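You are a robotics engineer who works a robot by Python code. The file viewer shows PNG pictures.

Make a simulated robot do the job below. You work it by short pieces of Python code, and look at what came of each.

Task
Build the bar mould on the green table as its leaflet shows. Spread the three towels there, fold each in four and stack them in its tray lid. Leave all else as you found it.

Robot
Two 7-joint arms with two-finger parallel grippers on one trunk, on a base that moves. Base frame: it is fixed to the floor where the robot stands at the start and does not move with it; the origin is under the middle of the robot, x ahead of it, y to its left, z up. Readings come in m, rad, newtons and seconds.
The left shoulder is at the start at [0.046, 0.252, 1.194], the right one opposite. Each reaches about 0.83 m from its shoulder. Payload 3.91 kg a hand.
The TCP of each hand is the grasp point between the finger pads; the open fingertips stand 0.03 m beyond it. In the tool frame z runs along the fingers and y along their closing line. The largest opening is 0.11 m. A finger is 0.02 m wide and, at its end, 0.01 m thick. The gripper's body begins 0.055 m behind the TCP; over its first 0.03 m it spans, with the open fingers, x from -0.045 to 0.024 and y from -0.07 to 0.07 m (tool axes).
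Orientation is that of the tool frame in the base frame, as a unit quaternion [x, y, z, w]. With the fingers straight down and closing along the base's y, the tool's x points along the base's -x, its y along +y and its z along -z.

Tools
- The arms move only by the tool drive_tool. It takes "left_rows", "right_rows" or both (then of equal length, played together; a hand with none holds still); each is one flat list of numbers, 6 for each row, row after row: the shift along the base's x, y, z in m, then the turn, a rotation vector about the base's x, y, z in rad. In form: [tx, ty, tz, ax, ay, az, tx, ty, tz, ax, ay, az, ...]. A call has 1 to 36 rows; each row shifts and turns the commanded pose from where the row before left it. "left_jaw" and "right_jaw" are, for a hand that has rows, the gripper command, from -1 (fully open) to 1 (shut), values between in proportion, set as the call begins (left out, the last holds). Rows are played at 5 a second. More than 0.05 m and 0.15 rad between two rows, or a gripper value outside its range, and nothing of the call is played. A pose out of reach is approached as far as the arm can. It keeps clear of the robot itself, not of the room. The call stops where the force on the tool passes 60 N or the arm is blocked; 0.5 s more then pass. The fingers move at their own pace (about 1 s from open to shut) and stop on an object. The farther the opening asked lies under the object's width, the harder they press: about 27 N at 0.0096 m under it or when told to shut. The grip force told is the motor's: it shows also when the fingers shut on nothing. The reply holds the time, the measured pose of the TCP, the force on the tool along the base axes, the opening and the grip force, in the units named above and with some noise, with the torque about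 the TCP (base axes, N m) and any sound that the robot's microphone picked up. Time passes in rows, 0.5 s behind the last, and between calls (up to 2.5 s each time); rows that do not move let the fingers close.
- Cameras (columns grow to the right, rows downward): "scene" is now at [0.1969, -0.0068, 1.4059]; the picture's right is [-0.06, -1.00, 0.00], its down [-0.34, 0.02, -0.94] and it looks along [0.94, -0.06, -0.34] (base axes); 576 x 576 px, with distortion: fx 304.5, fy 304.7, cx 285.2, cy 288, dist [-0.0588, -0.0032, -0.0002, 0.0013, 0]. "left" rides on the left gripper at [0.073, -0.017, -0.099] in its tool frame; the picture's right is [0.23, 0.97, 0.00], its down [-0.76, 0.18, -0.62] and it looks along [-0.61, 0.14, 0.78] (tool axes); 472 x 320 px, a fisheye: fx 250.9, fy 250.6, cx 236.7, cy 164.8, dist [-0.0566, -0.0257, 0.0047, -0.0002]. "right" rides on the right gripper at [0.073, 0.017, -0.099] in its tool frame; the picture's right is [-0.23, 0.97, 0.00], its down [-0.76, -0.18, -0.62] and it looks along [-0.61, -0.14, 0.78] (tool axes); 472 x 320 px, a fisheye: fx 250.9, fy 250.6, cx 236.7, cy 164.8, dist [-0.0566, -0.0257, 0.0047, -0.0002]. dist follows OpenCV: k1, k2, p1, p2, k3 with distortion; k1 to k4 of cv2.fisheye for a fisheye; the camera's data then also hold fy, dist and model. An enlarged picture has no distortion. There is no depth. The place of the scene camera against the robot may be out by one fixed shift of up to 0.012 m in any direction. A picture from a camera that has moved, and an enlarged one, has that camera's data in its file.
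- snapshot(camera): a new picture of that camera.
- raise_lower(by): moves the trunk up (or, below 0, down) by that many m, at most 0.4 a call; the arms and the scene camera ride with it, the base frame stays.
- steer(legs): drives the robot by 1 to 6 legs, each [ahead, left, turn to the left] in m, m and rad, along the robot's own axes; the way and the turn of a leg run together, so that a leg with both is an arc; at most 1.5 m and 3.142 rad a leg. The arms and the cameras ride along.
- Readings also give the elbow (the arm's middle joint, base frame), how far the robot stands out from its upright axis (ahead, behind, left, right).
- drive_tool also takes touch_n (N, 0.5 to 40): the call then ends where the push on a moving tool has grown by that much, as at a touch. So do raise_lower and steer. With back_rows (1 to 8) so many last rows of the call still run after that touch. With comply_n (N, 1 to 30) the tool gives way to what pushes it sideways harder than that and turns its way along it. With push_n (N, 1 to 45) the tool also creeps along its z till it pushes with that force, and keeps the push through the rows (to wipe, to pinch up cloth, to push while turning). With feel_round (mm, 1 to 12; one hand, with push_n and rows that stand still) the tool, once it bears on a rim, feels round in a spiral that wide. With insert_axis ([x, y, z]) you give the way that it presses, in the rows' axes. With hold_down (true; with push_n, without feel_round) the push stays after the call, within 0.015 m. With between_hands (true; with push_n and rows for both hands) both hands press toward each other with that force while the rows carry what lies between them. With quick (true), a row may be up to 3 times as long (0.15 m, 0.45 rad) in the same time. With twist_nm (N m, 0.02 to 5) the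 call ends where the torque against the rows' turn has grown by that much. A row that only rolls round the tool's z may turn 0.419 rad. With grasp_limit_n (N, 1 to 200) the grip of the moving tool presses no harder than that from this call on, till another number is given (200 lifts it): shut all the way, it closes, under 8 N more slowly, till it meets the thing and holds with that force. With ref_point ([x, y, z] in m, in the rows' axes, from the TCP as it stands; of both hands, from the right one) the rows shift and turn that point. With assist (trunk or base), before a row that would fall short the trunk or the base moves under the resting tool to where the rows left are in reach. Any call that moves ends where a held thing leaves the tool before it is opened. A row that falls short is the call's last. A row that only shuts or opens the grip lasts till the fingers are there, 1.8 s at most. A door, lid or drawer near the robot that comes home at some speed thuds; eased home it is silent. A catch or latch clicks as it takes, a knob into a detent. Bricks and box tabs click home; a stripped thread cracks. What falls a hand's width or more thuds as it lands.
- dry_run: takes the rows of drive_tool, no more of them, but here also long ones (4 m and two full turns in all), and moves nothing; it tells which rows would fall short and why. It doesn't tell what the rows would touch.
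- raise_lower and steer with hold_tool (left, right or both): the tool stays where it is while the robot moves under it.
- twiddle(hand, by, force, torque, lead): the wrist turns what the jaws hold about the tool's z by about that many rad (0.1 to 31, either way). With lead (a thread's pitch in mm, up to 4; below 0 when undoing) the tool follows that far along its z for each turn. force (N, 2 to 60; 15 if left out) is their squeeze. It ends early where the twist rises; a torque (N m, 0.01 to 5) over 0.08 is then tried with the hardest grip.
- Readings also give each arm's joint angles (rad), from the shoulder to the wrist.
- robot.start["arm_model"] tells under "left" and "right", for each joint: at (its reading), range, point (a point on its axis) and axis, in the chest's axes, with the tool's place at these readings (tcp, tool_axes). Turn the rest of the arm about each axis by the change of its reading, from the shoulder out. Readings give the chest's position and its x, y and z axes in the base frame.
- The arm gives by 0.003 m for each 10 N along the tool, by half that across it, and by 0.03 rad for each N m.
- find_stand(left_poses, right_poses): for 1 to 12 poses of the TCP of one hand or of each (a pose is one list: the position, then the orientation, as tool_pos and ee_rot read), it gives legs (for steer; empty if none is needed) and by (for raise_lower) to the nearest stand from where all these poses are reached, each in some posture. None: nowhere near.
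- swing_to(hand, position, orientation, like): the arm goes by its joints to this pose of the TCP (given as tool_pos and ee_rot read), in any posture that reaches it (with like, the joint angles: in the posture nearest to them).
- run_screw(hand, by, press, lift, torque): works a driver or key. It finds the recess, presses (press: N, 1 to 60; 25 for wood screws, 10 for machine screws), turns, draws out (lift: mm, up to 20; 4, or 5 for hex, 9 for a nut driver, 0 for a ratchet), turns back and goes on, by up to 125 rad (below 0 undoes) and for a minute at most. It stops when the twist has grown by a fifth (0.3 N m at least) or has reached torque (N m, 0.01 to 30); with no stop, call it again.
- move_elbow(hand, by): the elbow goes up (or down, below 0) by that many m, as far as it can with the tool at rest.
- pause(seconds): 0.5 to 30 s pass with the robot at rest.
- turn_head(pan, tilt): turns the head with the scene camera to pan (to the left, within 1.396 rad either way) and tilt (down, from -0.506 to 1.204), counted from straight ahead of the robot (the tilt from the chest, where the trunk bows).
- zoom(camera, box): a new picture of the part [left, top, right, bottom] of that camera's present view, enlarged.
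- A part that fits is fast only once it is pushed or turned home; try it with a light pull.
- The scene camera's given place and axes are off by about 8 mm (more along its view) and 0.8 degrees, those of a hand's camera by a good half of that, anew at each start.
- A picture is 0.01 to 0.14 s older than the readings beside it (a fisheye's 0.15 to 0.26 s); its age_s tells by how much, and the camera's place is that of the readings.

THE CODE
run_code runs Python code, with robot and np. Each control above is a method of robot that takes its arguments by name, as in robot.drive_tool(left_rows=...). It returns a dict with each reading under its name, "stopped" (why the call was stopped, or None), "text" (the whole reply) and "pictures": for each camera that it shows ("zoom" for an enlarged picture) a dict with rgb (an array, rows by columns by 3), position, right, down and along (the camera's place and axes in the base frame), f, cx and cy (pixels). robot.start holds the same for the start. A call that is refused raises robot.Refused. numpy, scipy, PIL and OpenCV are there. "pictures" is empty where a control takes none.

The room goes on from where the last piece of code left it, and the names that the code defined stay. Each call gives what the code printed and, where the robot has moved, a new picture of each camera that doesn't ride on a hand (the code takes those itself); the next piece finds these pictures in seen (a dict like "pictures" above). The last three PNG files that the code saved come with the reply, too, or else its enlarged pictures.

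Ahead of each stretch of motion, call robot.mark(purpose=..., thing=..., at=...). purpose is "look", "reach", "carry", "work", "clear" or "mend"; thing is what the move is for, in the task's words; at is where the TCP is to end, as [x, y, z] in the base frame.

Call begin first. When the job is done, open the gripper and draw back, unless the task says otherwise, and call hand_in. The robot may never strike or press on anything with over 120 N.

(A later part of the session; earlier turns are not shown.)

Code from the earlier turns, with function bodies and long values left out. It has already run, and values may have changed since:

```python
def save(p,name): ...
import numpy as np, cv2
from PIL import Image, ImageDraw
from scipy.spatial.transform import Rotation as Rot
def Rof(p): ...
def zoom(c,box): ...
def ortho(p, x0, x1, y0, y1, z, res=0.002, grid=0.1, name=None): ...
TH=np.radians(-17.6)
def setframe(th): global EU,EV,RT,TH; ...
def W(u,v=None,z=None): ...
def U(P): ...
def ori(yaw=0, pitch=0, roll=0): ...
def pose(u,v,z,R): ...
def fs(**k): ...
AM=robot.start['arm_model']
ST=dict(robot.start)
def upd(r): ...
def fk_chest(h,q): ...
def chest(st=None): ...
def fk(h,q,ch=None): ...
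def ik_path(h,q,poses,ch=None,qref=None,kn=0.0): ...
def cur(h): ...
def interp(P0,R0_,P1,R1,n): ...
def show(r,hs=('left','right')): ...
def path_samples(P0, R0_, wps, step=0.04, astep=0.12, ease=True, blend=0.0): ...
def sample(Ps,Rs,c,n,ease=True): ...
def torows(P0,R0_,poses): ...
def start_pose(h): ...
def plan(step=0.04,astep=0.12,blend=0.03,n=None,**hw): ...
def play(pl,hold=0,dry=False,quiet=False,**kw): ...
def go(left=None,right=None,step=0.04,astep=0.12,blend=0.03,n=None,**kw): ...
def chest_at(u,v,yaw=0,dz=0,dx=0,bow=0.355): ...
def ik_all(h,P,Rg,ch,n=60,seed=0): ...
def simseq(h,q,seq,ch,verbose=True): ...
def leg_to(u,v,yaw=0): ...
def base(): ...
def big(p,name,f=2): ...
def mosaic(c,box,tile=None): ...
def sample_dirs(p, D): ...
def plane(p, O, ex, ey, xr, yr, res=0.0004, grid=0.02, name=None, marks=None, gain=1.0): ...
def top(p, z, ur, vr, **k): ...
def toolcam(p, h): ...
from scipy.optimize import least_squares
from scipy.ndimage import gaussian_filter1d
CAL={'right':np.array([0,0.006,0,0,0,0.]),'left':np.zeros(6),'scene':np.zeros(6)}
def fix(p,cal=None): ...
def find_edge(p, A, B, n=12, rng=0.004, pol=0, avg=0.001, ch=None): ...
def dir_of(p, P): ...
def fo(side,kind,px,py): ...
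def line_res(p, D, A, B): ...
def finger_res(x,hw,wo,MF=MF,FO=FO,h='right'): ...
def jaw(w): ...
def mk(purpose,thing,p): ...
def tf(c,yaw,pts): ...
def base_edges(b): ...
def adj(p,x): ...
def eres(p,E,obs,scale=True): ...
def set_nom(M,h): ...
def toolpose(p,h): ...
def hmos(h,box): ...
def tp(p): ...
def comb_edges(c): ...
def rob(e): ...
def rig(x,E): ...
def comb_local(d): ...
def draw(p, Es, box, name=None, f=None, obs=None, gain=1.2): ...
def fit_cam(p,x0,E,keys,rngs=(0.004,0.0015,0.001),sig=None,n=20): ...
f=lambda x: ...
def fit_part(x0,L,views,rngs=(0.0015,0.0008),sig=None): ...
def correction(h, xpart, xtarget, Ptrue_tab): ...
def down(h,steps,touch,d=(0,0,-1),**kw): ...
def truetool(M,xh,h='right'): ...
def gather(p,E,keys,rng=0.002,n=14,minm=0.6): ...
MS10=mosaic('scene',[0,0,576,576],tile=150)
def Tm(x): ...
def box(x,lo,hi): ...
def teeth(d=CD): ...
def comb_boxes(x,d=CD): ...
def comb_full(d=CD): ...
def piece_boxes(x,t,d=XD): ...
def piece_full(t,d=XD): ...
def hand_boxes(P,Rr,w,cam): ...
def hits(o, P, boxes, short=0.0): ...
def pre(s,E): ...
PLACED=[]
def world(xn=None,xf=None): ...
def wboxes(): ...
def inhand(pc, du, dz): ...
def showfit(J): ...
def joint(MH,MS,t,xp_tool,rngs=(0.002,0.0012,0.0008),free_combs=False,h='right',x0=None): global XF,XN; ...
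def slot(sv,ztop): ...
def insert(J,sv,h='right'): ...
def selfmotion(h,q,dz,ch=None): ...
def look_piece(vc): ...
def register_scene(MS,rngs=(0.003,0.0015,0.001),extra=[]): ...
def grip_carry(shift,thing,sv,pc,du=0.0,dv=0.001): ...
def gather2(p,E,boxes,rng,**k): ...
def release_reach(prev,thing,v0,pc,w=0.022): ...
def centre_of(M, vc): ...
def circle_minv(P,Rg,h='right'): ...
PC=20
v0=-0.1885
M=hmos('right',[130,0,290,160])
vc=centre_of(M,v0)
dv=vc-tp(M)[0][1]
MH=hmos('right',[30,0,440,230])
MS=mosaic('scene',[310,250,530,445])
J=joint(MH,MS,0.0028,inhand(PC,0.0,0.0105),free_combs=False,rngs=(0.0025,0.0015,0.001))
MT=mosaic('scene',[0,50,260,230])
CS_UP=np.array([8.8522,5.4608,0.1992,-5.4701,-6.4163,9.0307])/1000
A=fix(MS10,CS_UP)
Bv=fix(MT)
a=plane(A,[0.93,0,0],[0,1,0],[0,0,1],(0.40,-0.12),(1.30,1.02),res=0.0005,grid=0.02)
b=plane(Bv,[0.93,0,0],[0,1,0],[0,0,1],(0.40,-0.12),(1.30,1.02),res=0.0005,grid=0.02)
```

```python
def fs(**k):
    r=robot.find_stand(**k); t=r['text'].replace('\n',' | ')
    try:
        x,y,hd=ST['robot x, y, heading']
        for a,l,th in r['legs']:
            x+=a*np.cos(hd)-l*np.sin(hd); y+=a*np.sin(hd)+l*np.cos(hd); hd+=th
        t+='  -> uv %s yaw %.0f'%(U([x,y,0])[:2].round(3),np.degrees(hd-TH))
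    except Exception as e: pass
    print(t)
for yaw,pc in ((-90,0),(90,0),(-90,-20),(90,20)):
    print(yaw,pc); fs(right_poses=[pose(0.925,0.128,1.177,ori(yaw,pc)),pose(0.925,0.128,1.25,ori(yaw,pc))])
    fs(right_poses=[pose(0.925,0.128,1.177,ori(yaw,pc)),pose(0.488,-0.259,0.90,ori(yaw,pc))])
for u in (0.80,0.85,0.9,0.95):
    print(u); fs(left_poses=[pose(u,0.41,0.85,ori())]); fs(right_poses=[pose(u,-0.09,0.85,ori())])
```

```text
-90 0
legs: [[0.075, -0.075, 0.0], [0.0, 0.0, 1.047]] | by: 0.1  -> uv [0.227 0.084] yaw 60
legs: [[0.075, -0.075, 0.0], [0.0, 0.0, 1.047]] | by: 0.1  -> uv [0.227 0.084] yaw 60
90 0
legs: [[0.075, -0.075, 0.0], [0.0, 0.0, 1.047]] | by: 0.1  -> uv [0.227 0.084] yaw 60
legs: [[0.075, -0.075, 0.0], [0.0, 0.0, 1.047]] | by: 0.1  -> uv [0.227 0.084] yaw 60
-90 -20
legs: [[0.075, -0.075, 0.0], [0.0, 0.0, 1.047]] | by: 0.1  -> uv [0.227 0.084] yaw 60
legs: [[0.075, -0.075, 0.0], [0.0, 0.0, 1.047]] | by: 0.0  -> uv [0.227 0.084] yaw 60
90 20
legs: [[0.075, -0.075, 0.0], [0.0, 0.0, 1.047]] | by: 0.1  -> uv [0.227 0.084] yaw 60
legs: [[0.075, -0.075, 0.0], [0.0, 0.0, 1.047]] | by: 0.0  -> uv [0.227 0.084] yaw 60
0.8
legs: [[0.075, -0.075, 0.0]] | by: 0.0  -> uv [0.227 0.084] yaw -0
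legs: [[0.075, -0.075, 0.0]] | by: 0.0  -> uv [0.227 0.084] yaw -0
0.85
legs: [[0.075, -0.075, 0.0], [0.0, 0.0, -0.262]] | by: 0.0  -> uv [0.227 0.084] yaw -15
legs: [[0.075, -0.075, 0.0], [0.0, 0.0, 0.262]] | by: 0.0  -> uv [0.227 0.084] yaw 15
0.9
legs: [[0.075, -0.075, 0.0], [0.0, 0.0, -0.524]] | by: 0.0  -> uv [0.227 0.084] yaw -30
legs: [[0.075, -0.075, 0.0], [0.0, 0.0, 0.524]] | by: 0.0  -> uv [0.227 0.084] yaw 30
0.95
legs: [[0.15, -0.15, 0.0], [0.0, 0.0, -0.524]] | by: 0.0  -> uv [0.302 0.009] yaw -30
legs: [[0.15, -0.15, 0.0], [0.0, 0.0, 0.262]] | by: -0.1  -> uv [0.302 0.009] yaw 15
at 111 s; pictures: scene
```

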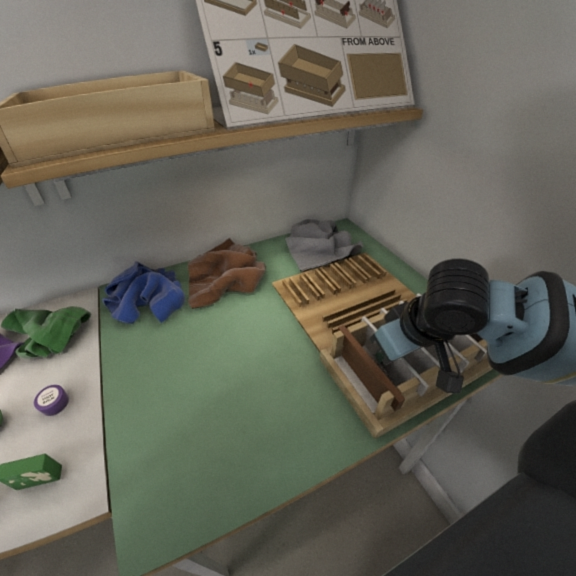

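```python
OBST={'wallR':((-1,-0.8,0),(2,-0.487,2.5)),'wallB':((1.115,-1,0),(1.5,2,2.5)),'table':((0.465,-0.487,0.72),(1.115,0.30,0.757)),'table2':((0.555,0.30,0.72),(1.115,1.2,0.83)),
      'shelf':((0.885,-0.487,1.095),(1.115,1.2,1.13)),'leaflet':((0.9,-0.487,1.13),(1.115,-0.03,1.42)),'bins':((0.9,0.30,1.13),(1.115,1.2,1.21)),'mould':((0.482,-0.415,0.755),(0.66,-0.104,0.846))}
def bdist(P,b):
    lo,hi=np.array(b[0]),np.array(b[1]); return np.linalg.norm(np.maximum(0,np.maximum(lo-P,P-hi)),axis=-1)
def spheres(h,q,ch=None):
    t,R,p,a=fk(h,q,ch); S=[]
    for f in np.linspace(0.3,0.85,4): S.append((p[1]+(p[3]-p[1])*f,0.06,'upper'))
    S.append((p[3],0.078,'elbow'))
    for f,r_ in ((0.25,0.055),(0.45,0.06),(0.65,0.072),(0.8,0.065)): S.append((p[3]+(p[5]-p[3])*f,r_,'fore'))
    S.append((p[5],0.062,'wrist')); sy=0.017 if h=='right' else -0.017
    for c,r_,n in (((0,0,-0.13),0.048,'flange'),((0.078,sy,-0.105),0.028,'cam'),((-0.01,0.045,-0.08),0.036,'body'),((-0.01,-0.045,-0.08),0.036,'body'),((-0.05,0,-0.10),0.03,'body')): S.append((t+R@np.array(c),r_,n))
    return S
def clearance(h,q,ch=None,skip=()):
    S=spheres(h,q,ch); P=U(np.array([s[0] for s in S])); r_=np.array([s[1] for s in S]); best=(9,'','')
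    for k,b in OBST.items():
        if k in skip: continue
        d=bdist(P,b)-r_; i=d.argmin()
        if d[i]<best[0]: best=(round(float(d[i]),3),S[i][2],k)
    return best
def simseq(h,q,seq,ch=None,verbose=True,skip=()):
    t,R,p,a=fk(h,q,ch); P=t; Rr=Rot.from_matrix(R); rng=np.array(AM[h]['range'])
    for name,tp_,Rg in seq:
        Pg=W(tp_); n=max(2,int(max(np.linalg.norm(Pg-P)/0.02,(Rg*Rr.inv()).magnitude()/0.1)))
        out=ik_path(h,q,interp(P,Rr,Pg,Rg,n),ch); q=out[-1][0]; P,Rr=Pg,Rg
        if verbose: print('%-9s'%name,q.round(2),'elb',U(out[-1][1][3]).round(2),'err %.3f'%max(o[2] for o in out),'marg %.2f'%min(np.min(np.minimum(o[0]-rng[:,0],rng[:,1]-o[0])) for o in out),min(clearance(h,o[0],ch,skip) for o in out))
    return q
def chest_model(u,v,yaw,dz):
    # dz from the start height
    return chest_at(u,v,yaw,dz*1.06,-dz*0.32,bow=0.355-dz*1.95)
def keep_pose_z(h,q,ch0,ch1,dz):
    t,R,p,a=fk(h,q,ch0); out=q
    for f in np.linspace(0,1,6)[1:]:
        c=ch0[0]+(ch1[0]-ch0[0])*f; C=(Rot.from_rotvec((Rot.from_matrix(ch1[1]@ch0[1].T)).as_rotvec()*f).as_matrix())@ch0[1]
        out=ik_path(h,out,[(t+[0,0,dz*f],Rot.from_matrix(R))],(c,C))[0][0]
    return out
ch0=chest()
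q=simseq('right',ST['right_joint angles'],[('rise',(0.574,-0.188,0.895),ori(0,20)),('ready',(0.68,-0.16,1.10),ori(45,5))],ch0)
ch1=chest_model(0.152,0.159,0,0.04); q=keep_pose_z('right',q,ch0,ch1,0.12); print(q.round(2),clearance('right',q,ch1))
for yaw in (35,45):
    print('yaw',yaw)
    ch2=chest_model(0.185,0.16,yaw,0.04); print(U(fk('right',q,ch2)[0]))
    q2=simseq('right',q,[('above',(0.915,0.128,1.265),ori(90,5)),('grip',(0.922,0.128,1.178),ori(90,5)),('lift',(0.915,0.128,1.195),ori(90,5)),('out',(0.67,0.128,1.195),ori(90,5))],ch2)
    q3=simseq('right',q2,[('mid',(0.6,-0.1,1.05),ori(90,5)),('over',(0.488,-0.259,0.93),ori(90,5)),('place',(0.488,-0.259,0.895),ori(90,5))],ch2)
```

```text
rise      [ 0.83  1.13 -0.26  2.35  1.06 -1.68  0.79] elb [ 0.3  -0.39  0.97] err 0.000 marg 0.17 (0.02, 'elbow', 'wallR')
ready     [ 2.16  0.88 -1.12  1.61  1.65 -1.99 -0.03] elb [ 0.45 -0.33  1.14] err 0.000 marg 0.02 (0.025, 'elbow', 'wallR')
[ 1.97  0.82 -1.23  1.46  1.62 -1.92 -0.12] (0.091, 'elbow', 'wallR')
yaw 35
[0.8005 0.2016 1.22  ]
above     [ 2.12  0.71 -1.29  0.79  1.47 -1.99 -0.86] elb [ 0.68 -0.04  1.32] err 0.000 marg 0.02 (0.039, 'fore', 'leaflet')
grip      [ 1.95  0.81 -1.29  0.96  1.49 -1.84 -0.8 ] elb [ 0.69 -0.07  1.27] err 0.000 marg 0.05 (0.028, 'fore', 'leaflet')
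lift      [ 1.98  0.81 -1.28  0.99  1.49 -1.88 -0.78] elb [ 0.69 -0.07  1.28] err 0.000 marg 0.13 (0.029, 'fore', 'leaflet')
out       [ 1.92  1.14 -1.16  2.1   1.84 -1.87  0.06] elb [ 0.66 -0.17  1.26] err 0.000 marg 0.11 (0.035, 'fore', 'leaflet')
mid       [ 1.68  2.13 -1.46  2.49  1.65 -1.41 -0.59] elb [ 0.41 -0.36  1.27] err 0.013 marg 0.02 (0.053, 'elbow', 'wallR')
over      [ 1.39  2.55 -2.04  2.34  1.44 -0.76 -1.24] elb [ 0.28 -0.34  1.34] err 0.036 marg 0.02 (0.05, 'elbow', 'wallR')
place     [ 1.46  2.47 -2.16  2.29  1.33 -0.71 -1.17] elb [ 0.3  -0.35  1.32] err 0.000 marg 0.06 (0.063, 'elbow', 'wallR')
yaw 45
[0.7839 0.3078 1.22  ]
above     [ 2.24  1.06 -1.47  1.08  1.6  -1.99 -0.73] elb [ 0.71 -0.07  1.31] err 0.000 marg 0.02 (0.027, 'fore', 'leaflet')
grip      [ 2.08  1.15 -1.5   1.22  1.62 -1.8  -0.71] elb [ 0.71 -0.09  1.28] err 0.000 marg 0.06 (0.017, 'fore', 'leaflet')
lift      [ 2.11  1.15 -1.49  1.23  1.62 -1.84 -0.69] elb [ 0.7  -0.09  1.28] err 0.000 marg 0.17 (0.019, 'fore', 'leaflet')
out       [ 2.18  1.43 -1.4   2.23  1.92 -1.84  0.09] elb [ 0.67 -0.17  1.27] err 0.000 marg 0.15 (0.027, 'fore', 'leaflet')
mid       [ 2.1   2.49 -1.64  2.49  1.59 -1.72 -0.71] elb [ 0.38 -0.32  1.17] err 0.074 marg 0.02 (0.087, 'elbow', 'wallR')
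over      [ 1.    2.51 -2.24  2.28  1.8  -0.23 -1.54] elb [ 0.41 -0.27  1.42] err 0.056 marg 0.02 (0.083, 'elbow', 'wallR')
place     [ 0.85  2.27 -2.29  2.23  1.69  0.04 -1.34] elb [ 0.49 -0.27  1.39] err 0.000 marg 0.14 (0.094, 'body', 'mould')
at 111 s; pictures: none, as the robot has not moved
```

```python
P,Rr=cur('right'); p=U(P); mk('clear','fourth divider',(p[0],p[1],0.895))
go(right=[(P,Rr)],n=1,right_jaw=jaw(0.022),quiet=True)
mk('reach','tray lid on the shelf',(0.922,0.128,1.178))
r=go(right=[(W(p[0]+0.005,p[1],0.895),Rr),(W(0.66,-0.12,1.0),ori(25,12)),(W(0.66,-0.12,1.10),ori(50,5))],step=0.04,blend=0.03)
Mm=mosaic('scene',[310,250,530,445]); save(zoom('scene',[310,250,520,460]),'z1.png')
r=upd(robot.raise_lower(by=0.135)); show(r); base()
```

```text
t=114.2 stopped=None
 right uvz=[ 0.6598 -0.1199  1.1003] zax=[ 0.058  0.068 -0.996] yax=[-0.772  0.636 -0.001] F=[-0.3 -0.1 -0.5] Tq=[ 0.02 -0.05 -0.01] w=0.0224 g=0.0 elbow=[ 0.461 -0.325  1.138] q=[ 2.15  0.85 -1.11  1.71  1.7  -1.98  0.02]
  >> right joints allow a turn about the tool's z of: [2.967, -2.967]
t=116.4 stopped=None
 left uvz=[0.517  0.4593 1.0525] zax=[-0.005  0.003 -1.   ] yax=[0.004 1.    0.003] F=[0.3 0.1 0.1] Tq=[-0.02  0.03  0.  ] w=0.1101 g=0.1 elbow=[0.329 0.69  1.163] q=[ 1.12  1.05 -0.88  2.16  1.41 -1.86  0.98]
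 right uvz=[ 0.6619 -0.1202  1.2321] zax=[ 0.057  0.065 -0.996] yax=[-0.77   0.637 -0.003] F=[-0.2 -0.1  0.5] Tq=[ 0.03 -0.01  0.  ] w=0.0224 g=0.0 elbow=[ 0.432 -0.289  1.27 ] q=[ 1.73  0.71 -1.05  1.46  1.52 -2.   -0.14]
base uv [0.1524 0.1592] yaw -0.05 out [0.56, 0.28, 0.61, 0.53] chest [0.1456 0.1608 1.2566] bow 9.0 trunk [-0.507, 0.007]
at 116 s; pictures: scene, z1.png
```

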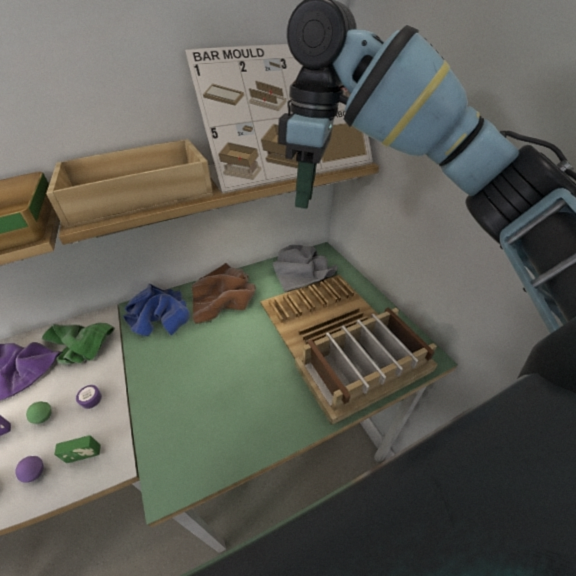

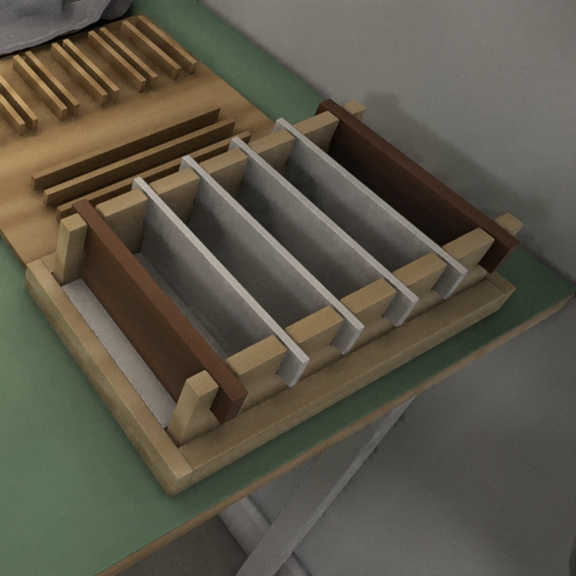

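```python
def chest_moved(u,v,yaw):
    x,y,hd=ST['robot x, y, heading']; c,C=chest(); dR=Rot.from_euler('z',TH+np.radians(yaw)-hd).as_matrix()
    return W(u,v,0)+dR@(c-np.array([x,y,0])),dR@C
MU=mosaic('scene',[30,120,460,430]); G=register_scene(MU); CS_TOP=CAL['scene'].copy()
plane(G,[0.915,0,0],[0,1,0],[0,0,1],(0.40,-0.12),(1.30,1.02),res=0.0005,grid=0.02,name='o1.png'); print(U(G['position']))
for st in ((0.18,0.16,40),(0.18,0.16,47),(0.19,0.14,45)):
    ch2=chest_moved(*st); print(st,U(fk('right',ST['right_joint angles'],ch2)[0]))
    q2=simseq('right',ST['right_joint angles'],[('above',(0.915,0.128,1.255),ori(90,0)),('grip',(0.92,0.128,1.178),ori(90,0)),('lift',(0.915,0.128,1.195),ori(90,0)),('out',(0.67,0.128,1.195),ori(90,0))],ch2)
```

```text
scene shift [-1.7  0.1  1.3 -1.5  1.3  1.9] 239 0.00014
[0.2596 0.1083 1.4259]
(0.18, 0.16, 40) [0.7497 0.2742 1.232 ]
above     [ 1.99  0.77 -1.36  0.77  1.41 -1.98 -0.89] elb [ 0.68 -0.03  1.33] err 0.000 marg 0.02 (0.052, 'cam', 'leaflet')
grip      [ 1.84  0.86 -1.35  0.92  1.44 -1.85 -0.83] elb [ 0.68 -0.05  1.29] err 0.000 marg 0.06 (0.043, 'fore', 'leaflet')
lift      [ 1.87  0.86 -1.35  0.93  1.44 -1.89 -0.82] elb [ 0.68 -0.05  1.29] err 0.000 marg 0.12 (0.044, 'fore', 'leaflet')
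out       [ 1.81  1.2  -1.23  2.07  1.81 -1.91  0.05] elb [ 0.65 -0.16  1.27] err 0.000 marg 0.08 (0.048, 'fore', 'leaflet')
(0.18, 0.16, 47) [0.7316 0.3428 1.232 ]
above     [ 2.07  1.02 -1.48  1.    1.51 -1.99 -0.78] elb [ 0.69 -0.05  1.32] err 0.000 marg 0.02 (0.042, 'fore', 'leaflet')
grip      [ 1.92  1.1  -1.5   1.11  1.54 -1.83 -0.74] elb [ 0.7  -0.07  1.29] err 0.000 marg 0.07 (0.034, 'fore', 'leaflet')
lift      [ 1.95  1.1  -1.49  1.12  1.54 -1.87 -0.73] elb [ 0.7  -0.07  1.3 ] err 0.000 marg 0.14 (0.035, 'fore', 'leaflet')
out       [ 1.99  1.4  -1.41  2.18  1.86 -1.89  0.08] elb [ 0.66 -0.16  1.28] err 0.000 marg 0.11 (0.041, 'fore', 'leaflet')
(0.19, 0.14, 45) [0.7476 0.3035 1.232 ]
above     [ 2.03  0.94 -1.43  0.98  1.5  -1.99 -0.75] elb [ 0.7  -0.06  1.32] err 0.000 marg 0.02 (0.039, 'fore', 'leaflet')
grip      [ 1.88  1.01 -1.44  1.1   1.52 -1.84 -0.71] elb [ 0.7  -0.08  1.29] err 0.000 marg 0.07 (0.03, 'fore', 'leaflet')
lift      [ 1.91  1.01 -1.43  1.1   1.53 -1.88 -0.7 ] elb [ 0.7  -0.08  1.29] err 0.000 marg 0.13 (0.031, 'fore', 'leaflet')
out       [ 1.92  1.28 -1.35  2.15  1.85 -1.88  0.13] elb [ 0.68 -0.16  1.28] err 0.000 marg 0.11 (0.037, 'fore', 'leaflet')
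at 116 s; pictures: o3.png, o1.png
```

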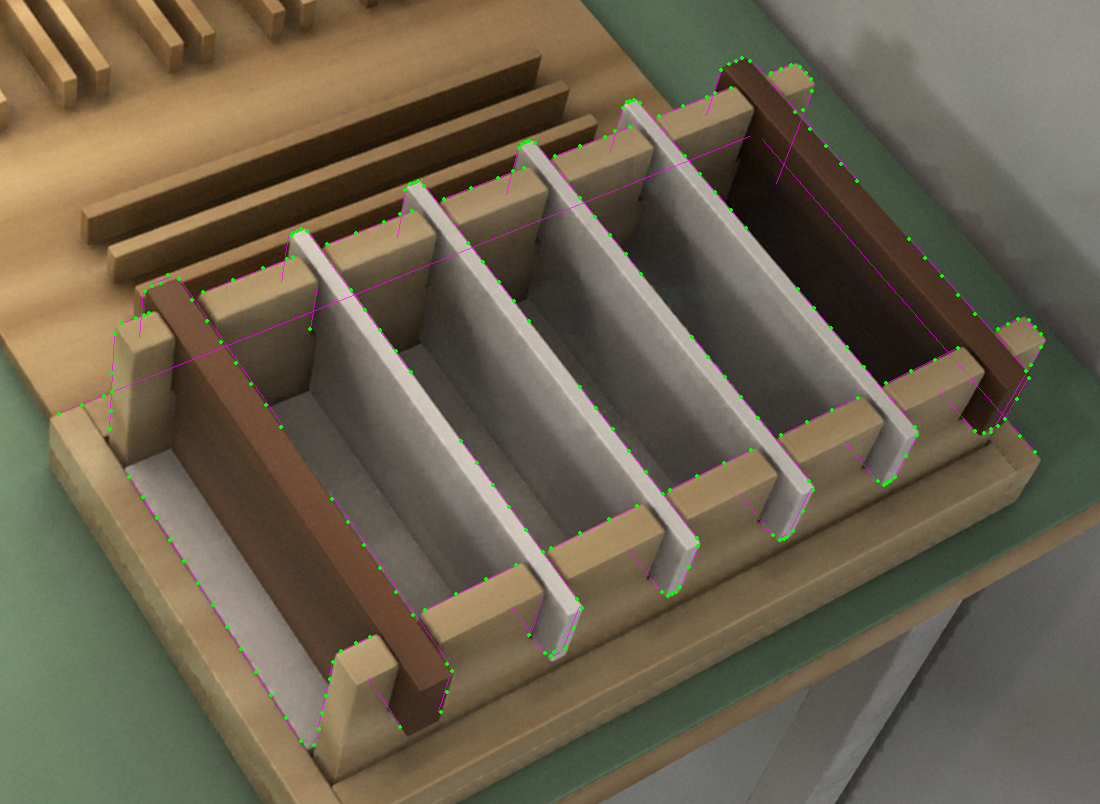

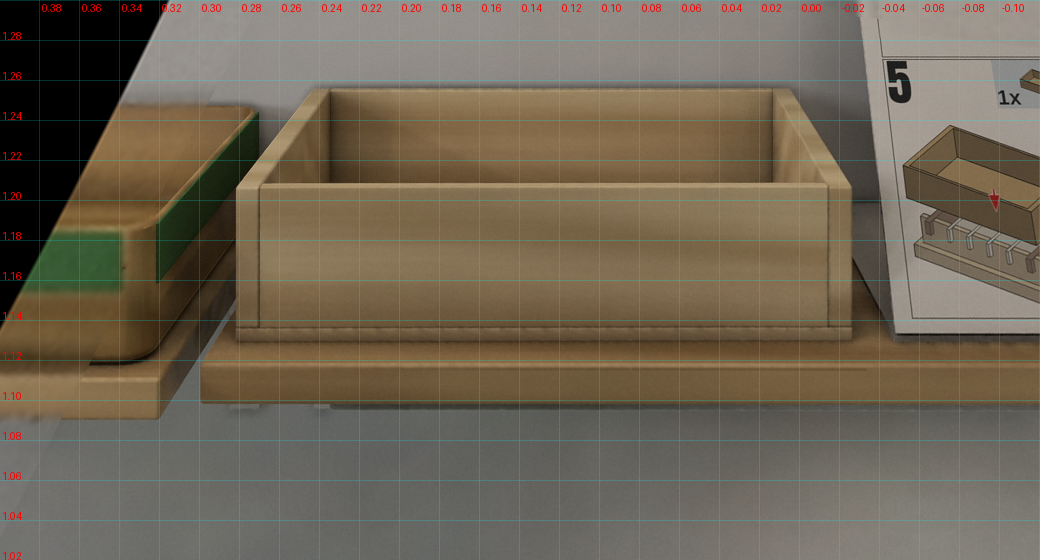

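```python
r=upd(robot.steer(legs=[leg_to(0.18,0.16,40)])); show(r); base()
pl=plan(right=[(W(0.80,0.20,1.252),ori(90,0)),(W(0.915,0.128,1.254),ori(90,0))],step=0.035)
play(pl,dry=True)
simseq('right',ST['right_joint angles'],[('a',(0.80,0.20,1.252),ori(90,0)),('above',(0.915,0.128,1.254),ori(90,0)),('grip',(0.92,0.128,1.178),ori(90,0))]);
```

```text
t=118.8 stopped=None
 left uvz=[0.2631 0.6233 1.0542] zax=[-0.004  0.003 -1.   ] yax=[-0.645  0.764  0.004] F=[-0.   0.1  0.2] Tq=[-0.02 -0.02  0.  ] w=0.1101 g=0.1 elbow=[-0.029  0.677  1.164] q=[ 1.12  1.05 -0.88  2.16  1.41 -1.86  0.98]
 right uvz=[0.7491 0.2763 1.2345] zax=[ 0.004  0.091 -0.996] yax=[-1.    -0.014 -0.005] F=[ 0.  -0.1 -0.2] Tq=[0.02 0.01 0.  ] w=0.0224 g=0.1 elbow=[ 0.685 -0.001  1.271] q=[ 1.74  0.71 -1.05  1.47  1.52 -2.01 -0.14]
base uv [0.1821 0.1601] yaw 40.17 out [0.56, 0.28, 0.61, 0.53] chest [0.1742 0.1548 1.2568] bow 8.9 trunk [-0.507, 0.008]
dry: every row is in reach
a         [ 1.96  0.86 -1.36  1.36  1.65 -1.99 -0.34] elb [ 0.68 -0.05  1.32] err 0.000 marg 0.02 (0.113, 'body', 'bins')
above     [ 2.02  0.79 -1.43  0.79  1.47 -1.96 -0.87] elb [ 0.68 -0.03  1.33] err 0.000 marg 0.02 (0.051, 'fore', 'leaflet')
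grip      [ 1.87  0.87 -1.43  0.93  1.49 -1.83 -0.82] elb [ 0.68 -0.05  1.29] err 0.000 marg 0.09 (0.041, 'fore', 'leaflet')
at 119 s; pictures: scene
```

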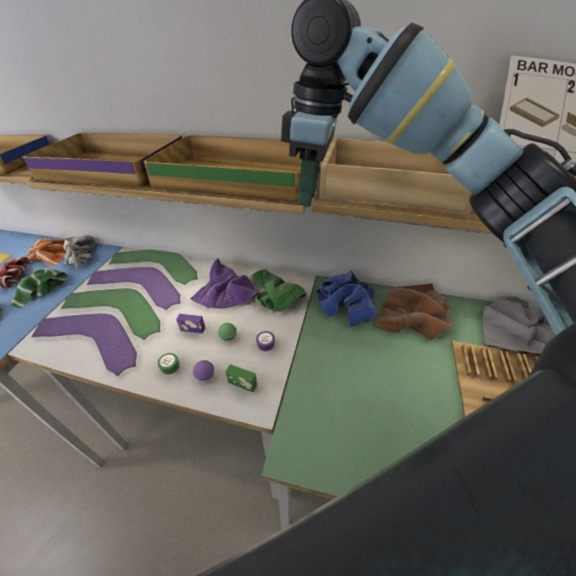

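```python
r=play(pl,hold=2,right_jaw=jaw(0.045))
MH=hmos('right',[30,0,440,230]); big(MH,'r.png')
top(fix(MH),1.206,(0.86,1.13),(0.0,0.32),res=0.0003,grid=0.01,name='o1.png',marks=[tp(MH)[0]])
```

```text
t=120.8 stopped=None
 right uvz=[0.9146 0.1286 1.2536] zax=[-0.001 -0.002 -1.   ] yax=[-1.     0.004  0.001] F=[-0.  -0.2 -0.3] Tq=[ 0.03 -0.    0.  ] w=0.0454 g=0.0 elbow=[ 0.674 -0.036  1.344] q=[ 2.1   0.8  -1.63  0.8   1.61 -1.9  -0.87]
  >> left_mean force: [-0.11, 0.19, 0.0] | right_mean force: [-0.03, -0.3, -0.19] | right joints allow a turn about the tool's z of: [3.84, -2.094]
at 121 s; pictures: scene, r.png, o1.png
```

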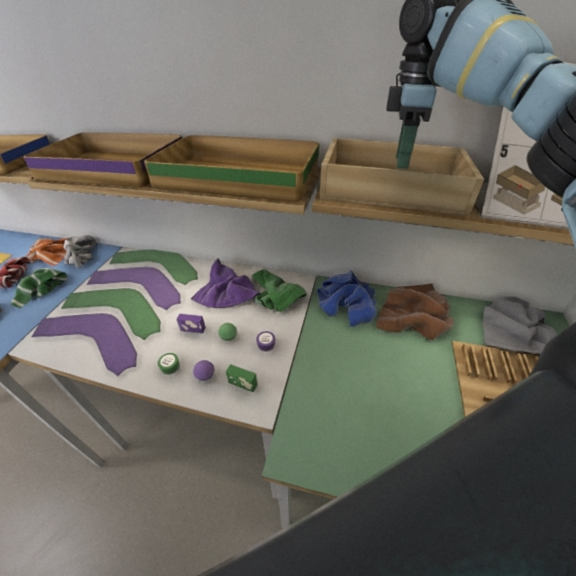

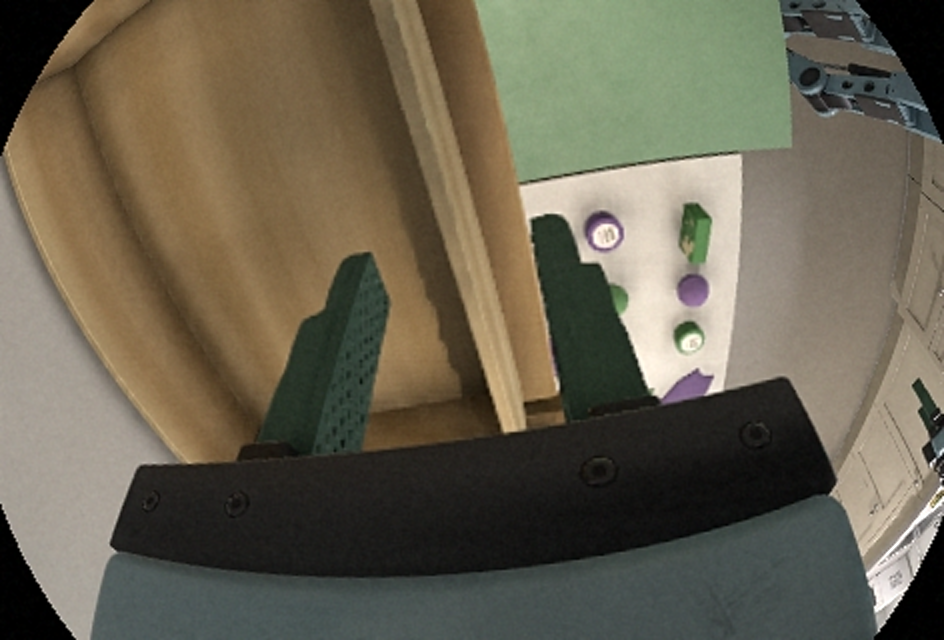

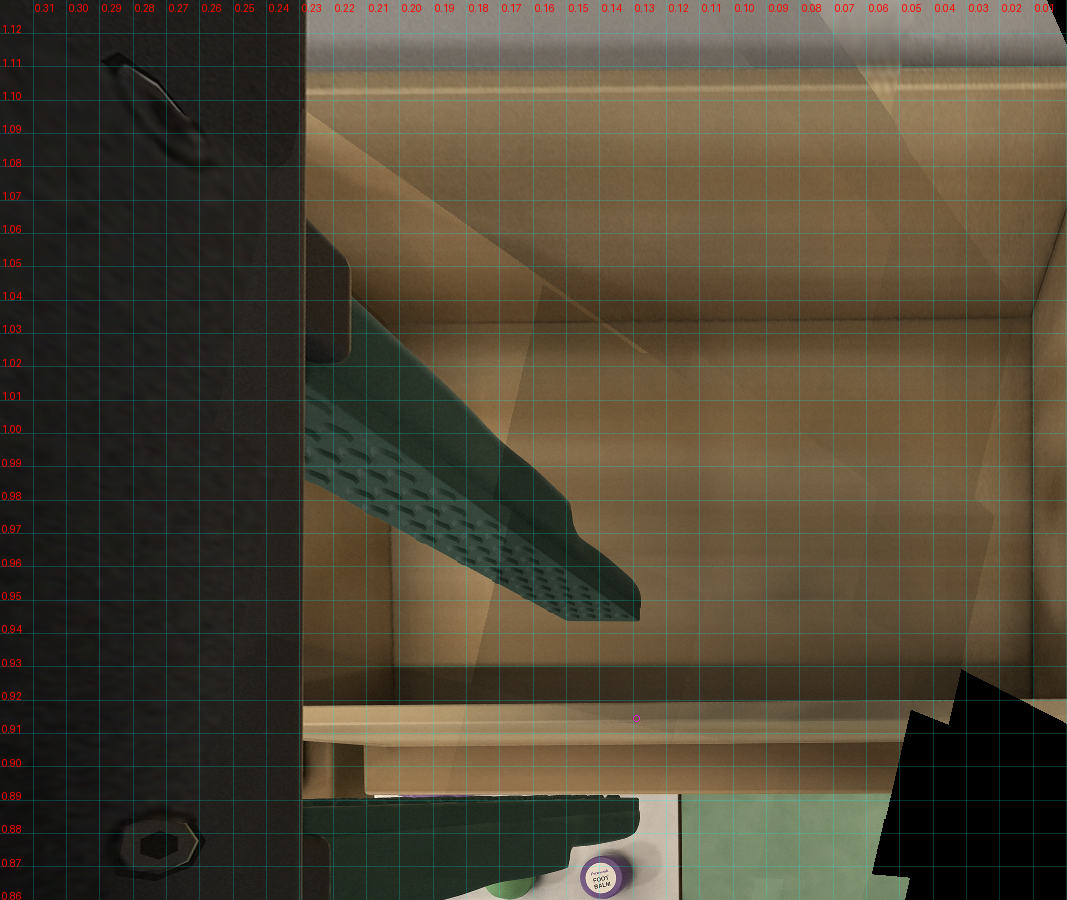

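```python
Rg=ori(90.55,0)
r=go(right=[(W(0.9165,0.130,1.176),Rg)],step=0.025,right_jaw=jaw(0.025),hold=1)
MH1=hmos('right',[100,0,360,230])
top(fix(MH1),1.207,(0.88,0.96),(0.03,0.20),res=0.00015,grid=0.005,name='o1.png',marks=[tp(MH1)[0]],gain=1.3)
```

```text
t=122.2 stopped=None
 right uvz=[0.9168 0.1301 1.176 ] zax=[-0.002 -0.003 -1.   ] yax=[-1.    -0.016  0.002] F=[ 0.2 -0.2  0. ] Tq=[0.02 0.02 0.  ] w=0.0256 g=0.1 elbow=[ 0.681 -0.058  1.305] q=[ 1.95  0.88 -1.6   0.95  1.6  -1.77 -0.81]
  >> right joints allow a turn about the tool's z of: [3.84, -2.094]
at 122 s; pictures: scene, o1.png
```

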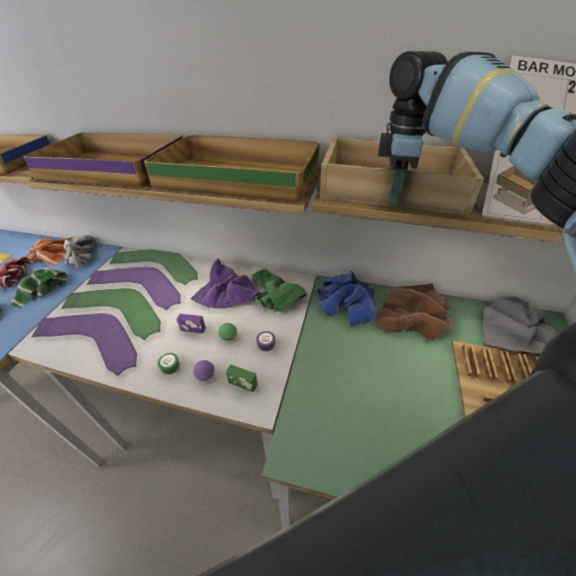

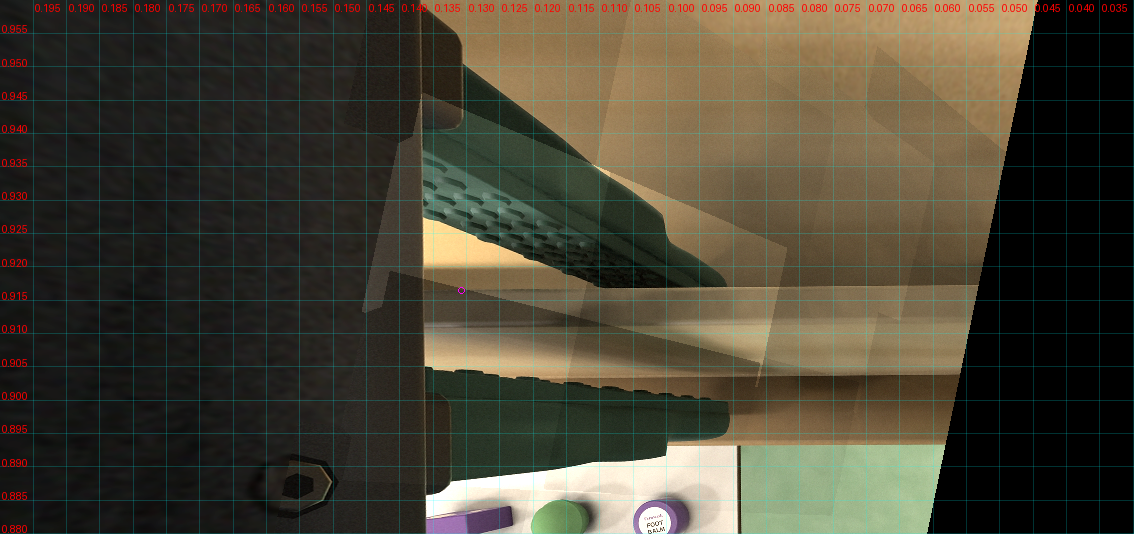

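```python
r=go(right=[(W(0.9158,0.130,1.176),ori(90.6,0))],n=1,hold=1,right_jaw=1)
mk('carry','tray lid onto the bar mould',(0.48,-0.259,0.893))
P,Rr=cur('right')
r=go(right=[(P+W(-0.004,0,0.024),Rr)],step=0.008,hold=2)
MH2=hmos('right',[0,0,400,230]); big(MH2,'r.png')
save(zoom('scene',[300,90,500,290]),'z1.png')
```

```text
t=122.7 stopped=None
 right uvz=[0.9154 0.1297 1.1758] zax=[ 0.007  0.007 -1.   ] yax=[-1.    -0.011 -0.008] F=[-0.2  0.3  0. ] Tq=[ 0.04 -0.19  0.15] w=0.0058 g=27.0 elbow=[ 0.68  -0.064  1.304] q=[ 1.95  0.9  -1.6   0.98  1.6  -1.76 -0.79]
  >> right joints allow a turn about the tool's z of: [3.665, -2.094]
t=124.2 stopped=None
 right uvz=[0.9118 0.1289 1.2003] zax=[-0.004  0.005 -1.   ] yax=[-1.    -0.006  0.004] F=[-0.4 -0.1 -4.8] Tq=[0.03 0.38 0.  ] w=0.0058 g=26.9 elbow=[ 0.678 -0.06   1.318] q=[ 2.01  0.88 -1.63  0.96  1.63 -1.8  -0.8 ]
  >> left_mean force: [-0.06, 0.22, 0.12] | right_mean force: [-0.27, -0.03, -4.76] | right joints allow a turn about the tool's z of: [3.665, -2.094]
at 124 s; pictures: scene, r.png, z1.png
```

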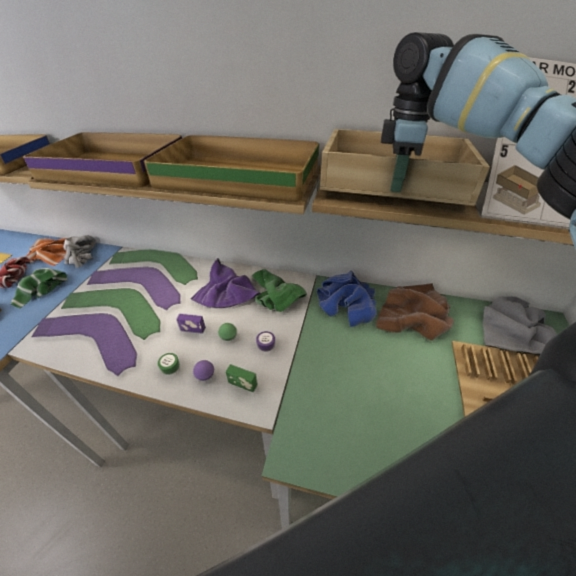

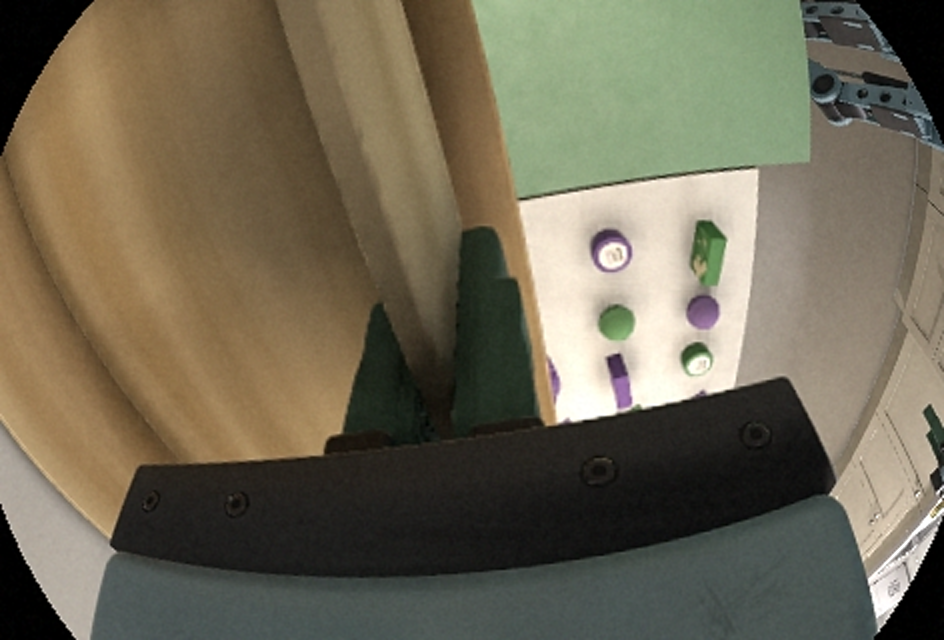

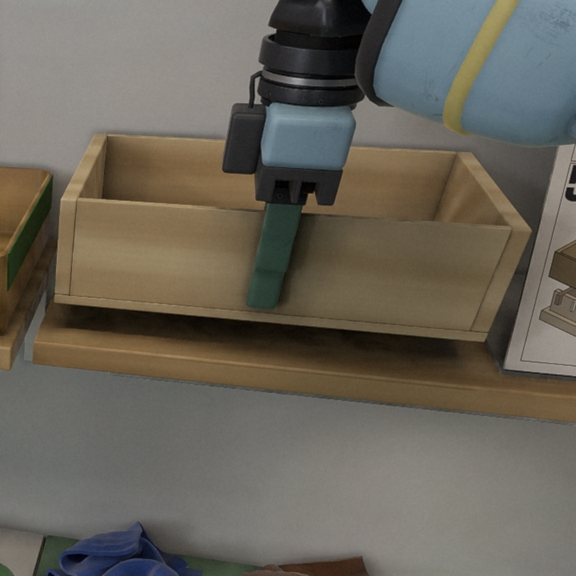

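```python
def sim_hold(h,q,st,n=10):
    x,y,hd=ST['robot x, y, heading']; p0=U([x,y,0]); y0=np.degrees(hd-TH); t,R,p,a=fk(h,q); cl=[]
    for f in np.linspace(0,1,n+1)[1:]:
        ch=chest_moved(p0[0]+(st[0]-p0[0])*f,p0[1]+(st[1]-p0[1])*f,y0+(st[2]-y0)*f)
        q,pp,e=ik_path(h,q,[(t,Rot.from_matrix(R))],ch)[0]; cl.append(clearance(h,q,ch))
    print('hold',q.round(2),'err %.3f'%e,min(cl)); return q,ch
q=simseq('right',ST['right_joint angles'],[('out',(0.665,0.129,1.20),ori(90,0)),('in',(0.63,0.06,1.10),ori(90,0))])
q,ch=sim_hold('right',q,(0.16,0.195,0))
q=simseq('right',q,[('mid',(0.52,-0.2,0.96),ori(90,0)),('over',(0.479,-0.259,0.915),ori(90,0)),('place',(0.479,-0.259,0.892),ori(90,0))],ch)
pl=plan(right=[(W(0.665,0.129,1.202),ori(90.3,0)),(W(0.63,0.06,1.10),ori(90,0))],step=0.03,blend=0.02)
play(pl,dry=True);
```

```text
out       [ 2.09  1.21 -1.55  2.09  1.87 -1.82  0.05] elb [ 0.65 -0.17  1.31] err 0.000 marg 0.18 (0.048, 'fore', 'leaflet')
in        [ 1.95  1.52 -1.66  2.39  1.68 -1.65  0.01] elb [ 0.6  -0.25  1.26] err 0.000 marg 0.13 (0.163, 'elbow', 'wallR')
hold [ 1.86  0.55 -1.65  1.67  1.69 -1.55 -0.45] err 0.000 (0.163, 'elbow', 'wallR')
mid       [ 1.67  1.33 -1.83  2.02  1.41 -1.29 -0.85] elb [ 0.28 -0.37  1.24] err 0.000 marg 0.47 (0.037, 'elbow', 'wallR')
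over      [ 1.58  1.48 -1.9   2.    1.35 -1.15 -1.  ] elb [ 0.23 -0.38  1.24] err 0.000 marg 0.49 (0.024, 'elbow', 'wallR')
place     [ 1.55  1.45 -1.93  1.96  1.33 -1.09 -0.99] elb [ 0.24 -0.38  1.23] err 0.000 marg 0.53 (0.025, 'elbow', 'wallR')
dry: every row is in reach
at 124 s; pictures: scene
```

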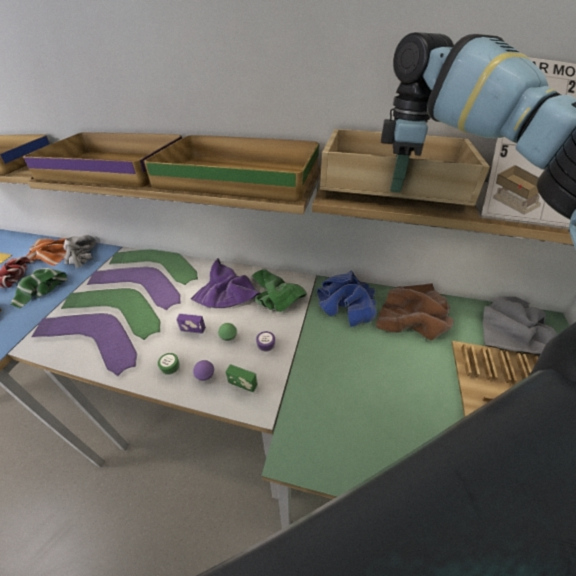

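```python
r=play(pl)
r=upd(robot.steer(legs=[leg_to(0.16,0.195,0)],hold_tool='right')); show(r); base()
q=simseq('right',ST['right_joint angles'],[('mid',(0.54,-0.15,0.97),ori(90,0)),('over',(0.479,-0.259,0.915),ori(90,0)),('place',(0.479,-0.259,0.892),ori(90,0))])
MS=mosaic('scene',[290,280,500,450])
```

```text
t=127.5 stopped=None
 right uvz=[0.6295 0.0609 1.0996] zax=[ 0.007 -0.    -1.   ] yax=[-1.    -0.001 -0.007] F=[ 0.   0.  -4.8] Tq=[0.02 0.44 0.  ] w=0.0058 g=26.6 elbow=[ 0.602 -0.245  1.261] q=[ 1.89  1.51 -1.61  2.39  1.67 -1.66  0.01]
  >> right joints allow a turn about the tool's z of: [2.967, -2.967]
t=133.6 stopped=None
 left uvz=[0.5262 0.4902 1.0541] zax=[-0.001  0.006 -1.   ] yax=[0.016 1.    0.006] F=[-0.   0.1  0. ] Tq=[-0.03 -0.01  0.  ] w=0.1101 g=0.1 elbow=[0.341 0.724 1.164] q=[ 1.12  1.05 -0.88  2.16  1.41 -1.85  0.98]
 right uvz=[0.6286 0.0515 1.0998] zax=[ 0.007  0.002 -1.   ] yax=[-1.     0.021 -0.007] F=[-0.3 -0.4 -4.5] Tq=[ 0.06  0.4  -0.01] w=0.0058 g=27.3 elbow=[ 0.462 -0.209  1.292] q=[ 1.86  0.55 -1.65  1.67  1.68 -1.55 -0.45]
base uv [0.1624 0.1972] yaw -0.96 out [0.53, 0.28, 0.61, 0.47] chest [0.1512 0.1959 1.257 ] bow 8.9 trunk [-0.507, 0.007]
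mid       [ 1.68  1.16 -1.81  2.    1.43 -1.32 -0.72] elb [ 0.32 -0.35  1.24] err 0.000 marg 0.47 (0.056, 'elbow', 'wallR')
over      [ 1.58  1.45 -1.89  1.99  1.35 -1.16 -1.  ] elb [ 0.23 -0.38  1.23] err 0.000 marg 0.49 (0.025, 'elbow', 'wallR')
place     [ 1.54  1.42 -1.92  1.95  1.33 -1.09 -0.99] elb [ 0.24 -0.38  1.23] err 0.000 marg 0.55 (0.026, 'elbow', 'wallR')
at 134 s; pictures: scene, 828_zoom.png, 829_zoom.png, 830_zoom.png
```

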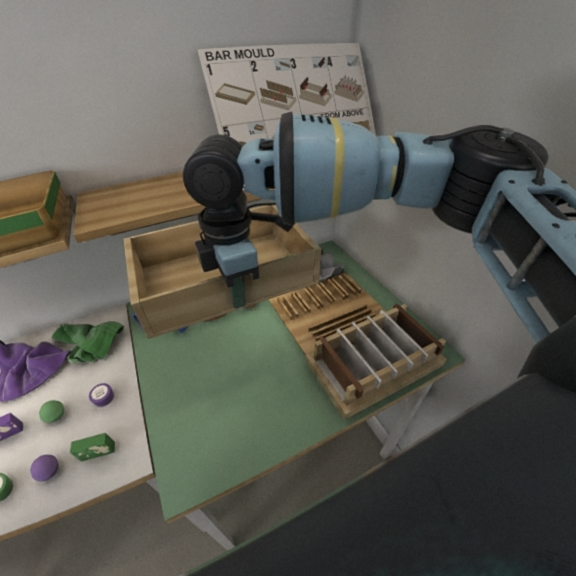

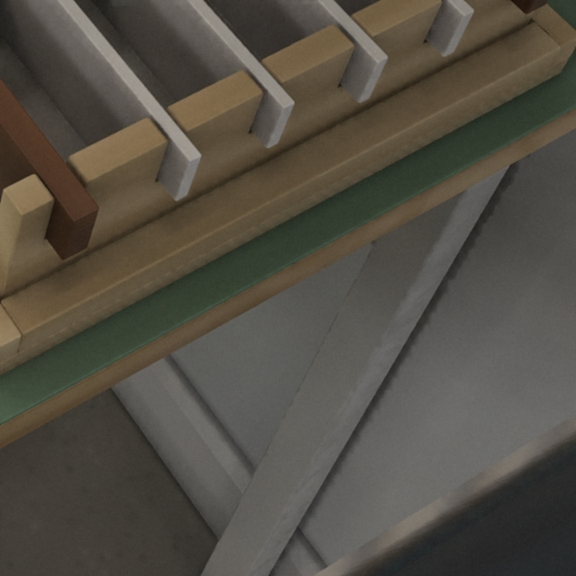

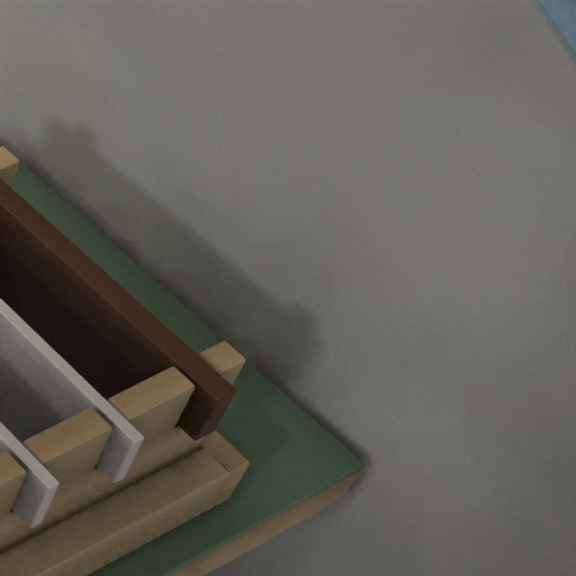

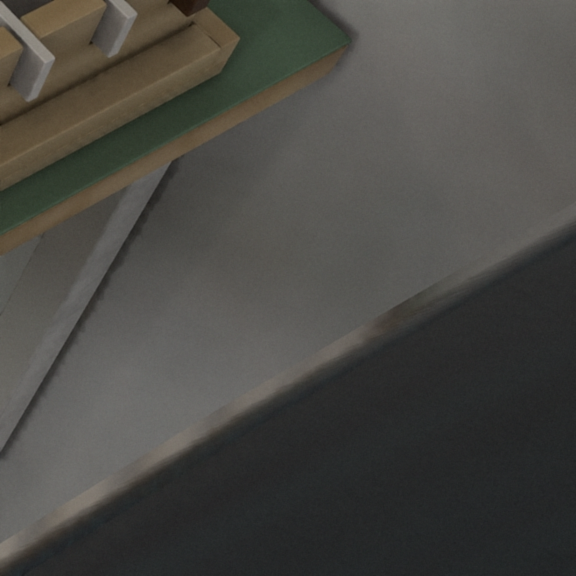

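```python
RAW=dict(ST); DRF=[Rot.identity(),np.zeros(3)]
def _conv(r):
    R_,t=DRF; o=dict(r)
    for k,v in r.items():
        if k.endswith(('_tool_pos','_elbow')) or k=='chest position': o[k]=R_.apply(v)+t
        elif k.endswith('_ee_rot'): o[k]=(R_*Rot.from_quat(v)).as_quat()
        elif k=='chest axes': o[k]=R_.apply(v)
        elif k=='robot x, y, heading': p=R_.apply([v[0],v[1],0])+t; o[k]=[p[0],p[1],v[2]+R_.as_rotvec()[2]]
    return o
def upd(r):
    RAW.update({k:v for k,v in r.items() if k!='pictures'}); ST.update(_conv(RAW)); return _conv(r)
def _pic(p):
    R_,t=DRF; q=dict(p); q['position']=R_.apply(p['position'])+t
    for k in ('right','down','along'): q[k]=R_.apply(p[k])
    return q
def snap(c): return _pic(robot.snapshot(camera=c)['pictures'][c])
def zoom(c,box): return _pic(robot.zoom(camera=c,box=[float(b) for b in box])['pictures']['zoom'])
def torows(P0,R0_,poses):
    rows=[]; Ri=DRF[0].inv()
    for P,R in poses:
        rows+=list(Ri.apply(P-P0))+list(Ri.apply((R*R0_.inv()).as_rotvec())); P0,R0_=P,R
    return [float(x) for x in rows]
def told(P): return DRF[0].inv().apply(np.array(P)-DRF[1])
def mk(purpose,thing,p): robot.mark(purpose=purpose,thing=thing,at=[float(x) for x in told(W(p))])
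def add_drift(x,c):
    # x: du,dv (table) and yaw about the vertical through c
    dR=Rot.from_euler('z',x[2]); t=c-dR.apply(c)+W(x[0],x[1],0)
    DRF[0],DRF[1]=dR*DRF[0],dR.apply(DRF[1])+t; ST.update(_conv(RAW))
def coarse_shift(F,E,bx,PL={},rg=0.014,step=0.001):
    o=U(F['position']); pts=[];nrs=[]
    for k,(A,Bb) in E.items():
        A,Bb=np.array(A),np.array(Bb); L=np.linalg.norm(Bb-A); tt=(Bb-A)/L
        for f in np.linspace(0,1,max(2,int(L/0.012))):
            Q=A+(Bb-A)*f; nr=np.cross(Q-o,tt); nr/=np.linalg.norm(nr); ds=[hits(o,Q+s*nr*0.0006,bx) for s in (-1,1)]; ds=[a-b for a,b in ds]
            if min(ds)>-0.004 and (max(ds)>0.004 or k in PL): pts.append(Q);nrs.append(nr)
    pts,nrs=np.array(pts),np.array(nrs); m=rg*1.5; s=np.arange(-m,m+1e-6,0.0003)
    col=sample_dirs(F,W((pts[:,None]+s[None,:,None]*nrs[:,None]-o).reshape(-1,3))@Rof(F)).reshape(len(pts),len(s),3).astype(float)
    g=np.minimum(np.linalg.norm(gaussian_filter1d(col,2.5,axis=1,order=1),axis=2),4)
    gr=np.arange(-rg,rg+1e-6,step); G=np.stack(np.meshgrid(gr,gr,[0.],indexing='ij'),-1).reshape(-1,3)
    idx=np.clip(np.round((-(G@nrs.T)+m)/0.0003).astype(int),0,len(s)-1); sc=g[np.arange(len(pts))[None],idx].mean(1)
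    print('coarse',G[np.argmax(sc)]*1000,sc.max().round(2),np.median(sc).round(2)); return G[np.argmax(sc)]
def mould_edges():
    E=world()
    for i,(xp,t) in enumerate(PLACED): E.update(pre('Q%d'%i,rig(xp,piece_full(t))))
    return E
F=fix(MS); E=mould_edges(); bx=wboxes()
x=np.r_[coarse_shift(F,E,bx),0,0,0]; print(U(F['position']))
for rg in (0.003,0.002,0.001):
    ob=gather2(adj(F,x),E,bx,rg)
    x=least_squares(lambda z:np.r_[rob(eres(adj(F,z),E,ob)/0.0003),z/np.array([0.02,0.02,0.0007,0.0007,0.0007,0.02])],x,x_scale=0.001).x
print(x*1000,len(ob),np.median(np.abs(eres(adj(F,x),E,ob))))
ks={k for k,_ in ob}; draw(adj(F,x),[{k:E[k] for k in ks}],None,'o3.png',obs=ob)
```

```text
coarse [-0.  1.  0.] 3.81 1.63
[0.2647 0.1418 1.4262]
[-0.1232  0.807  -0.4207 -0.1352 -0.0208  0.0122] 223 0.0001277275203752937
at 134 s; pictures: o3.png
```

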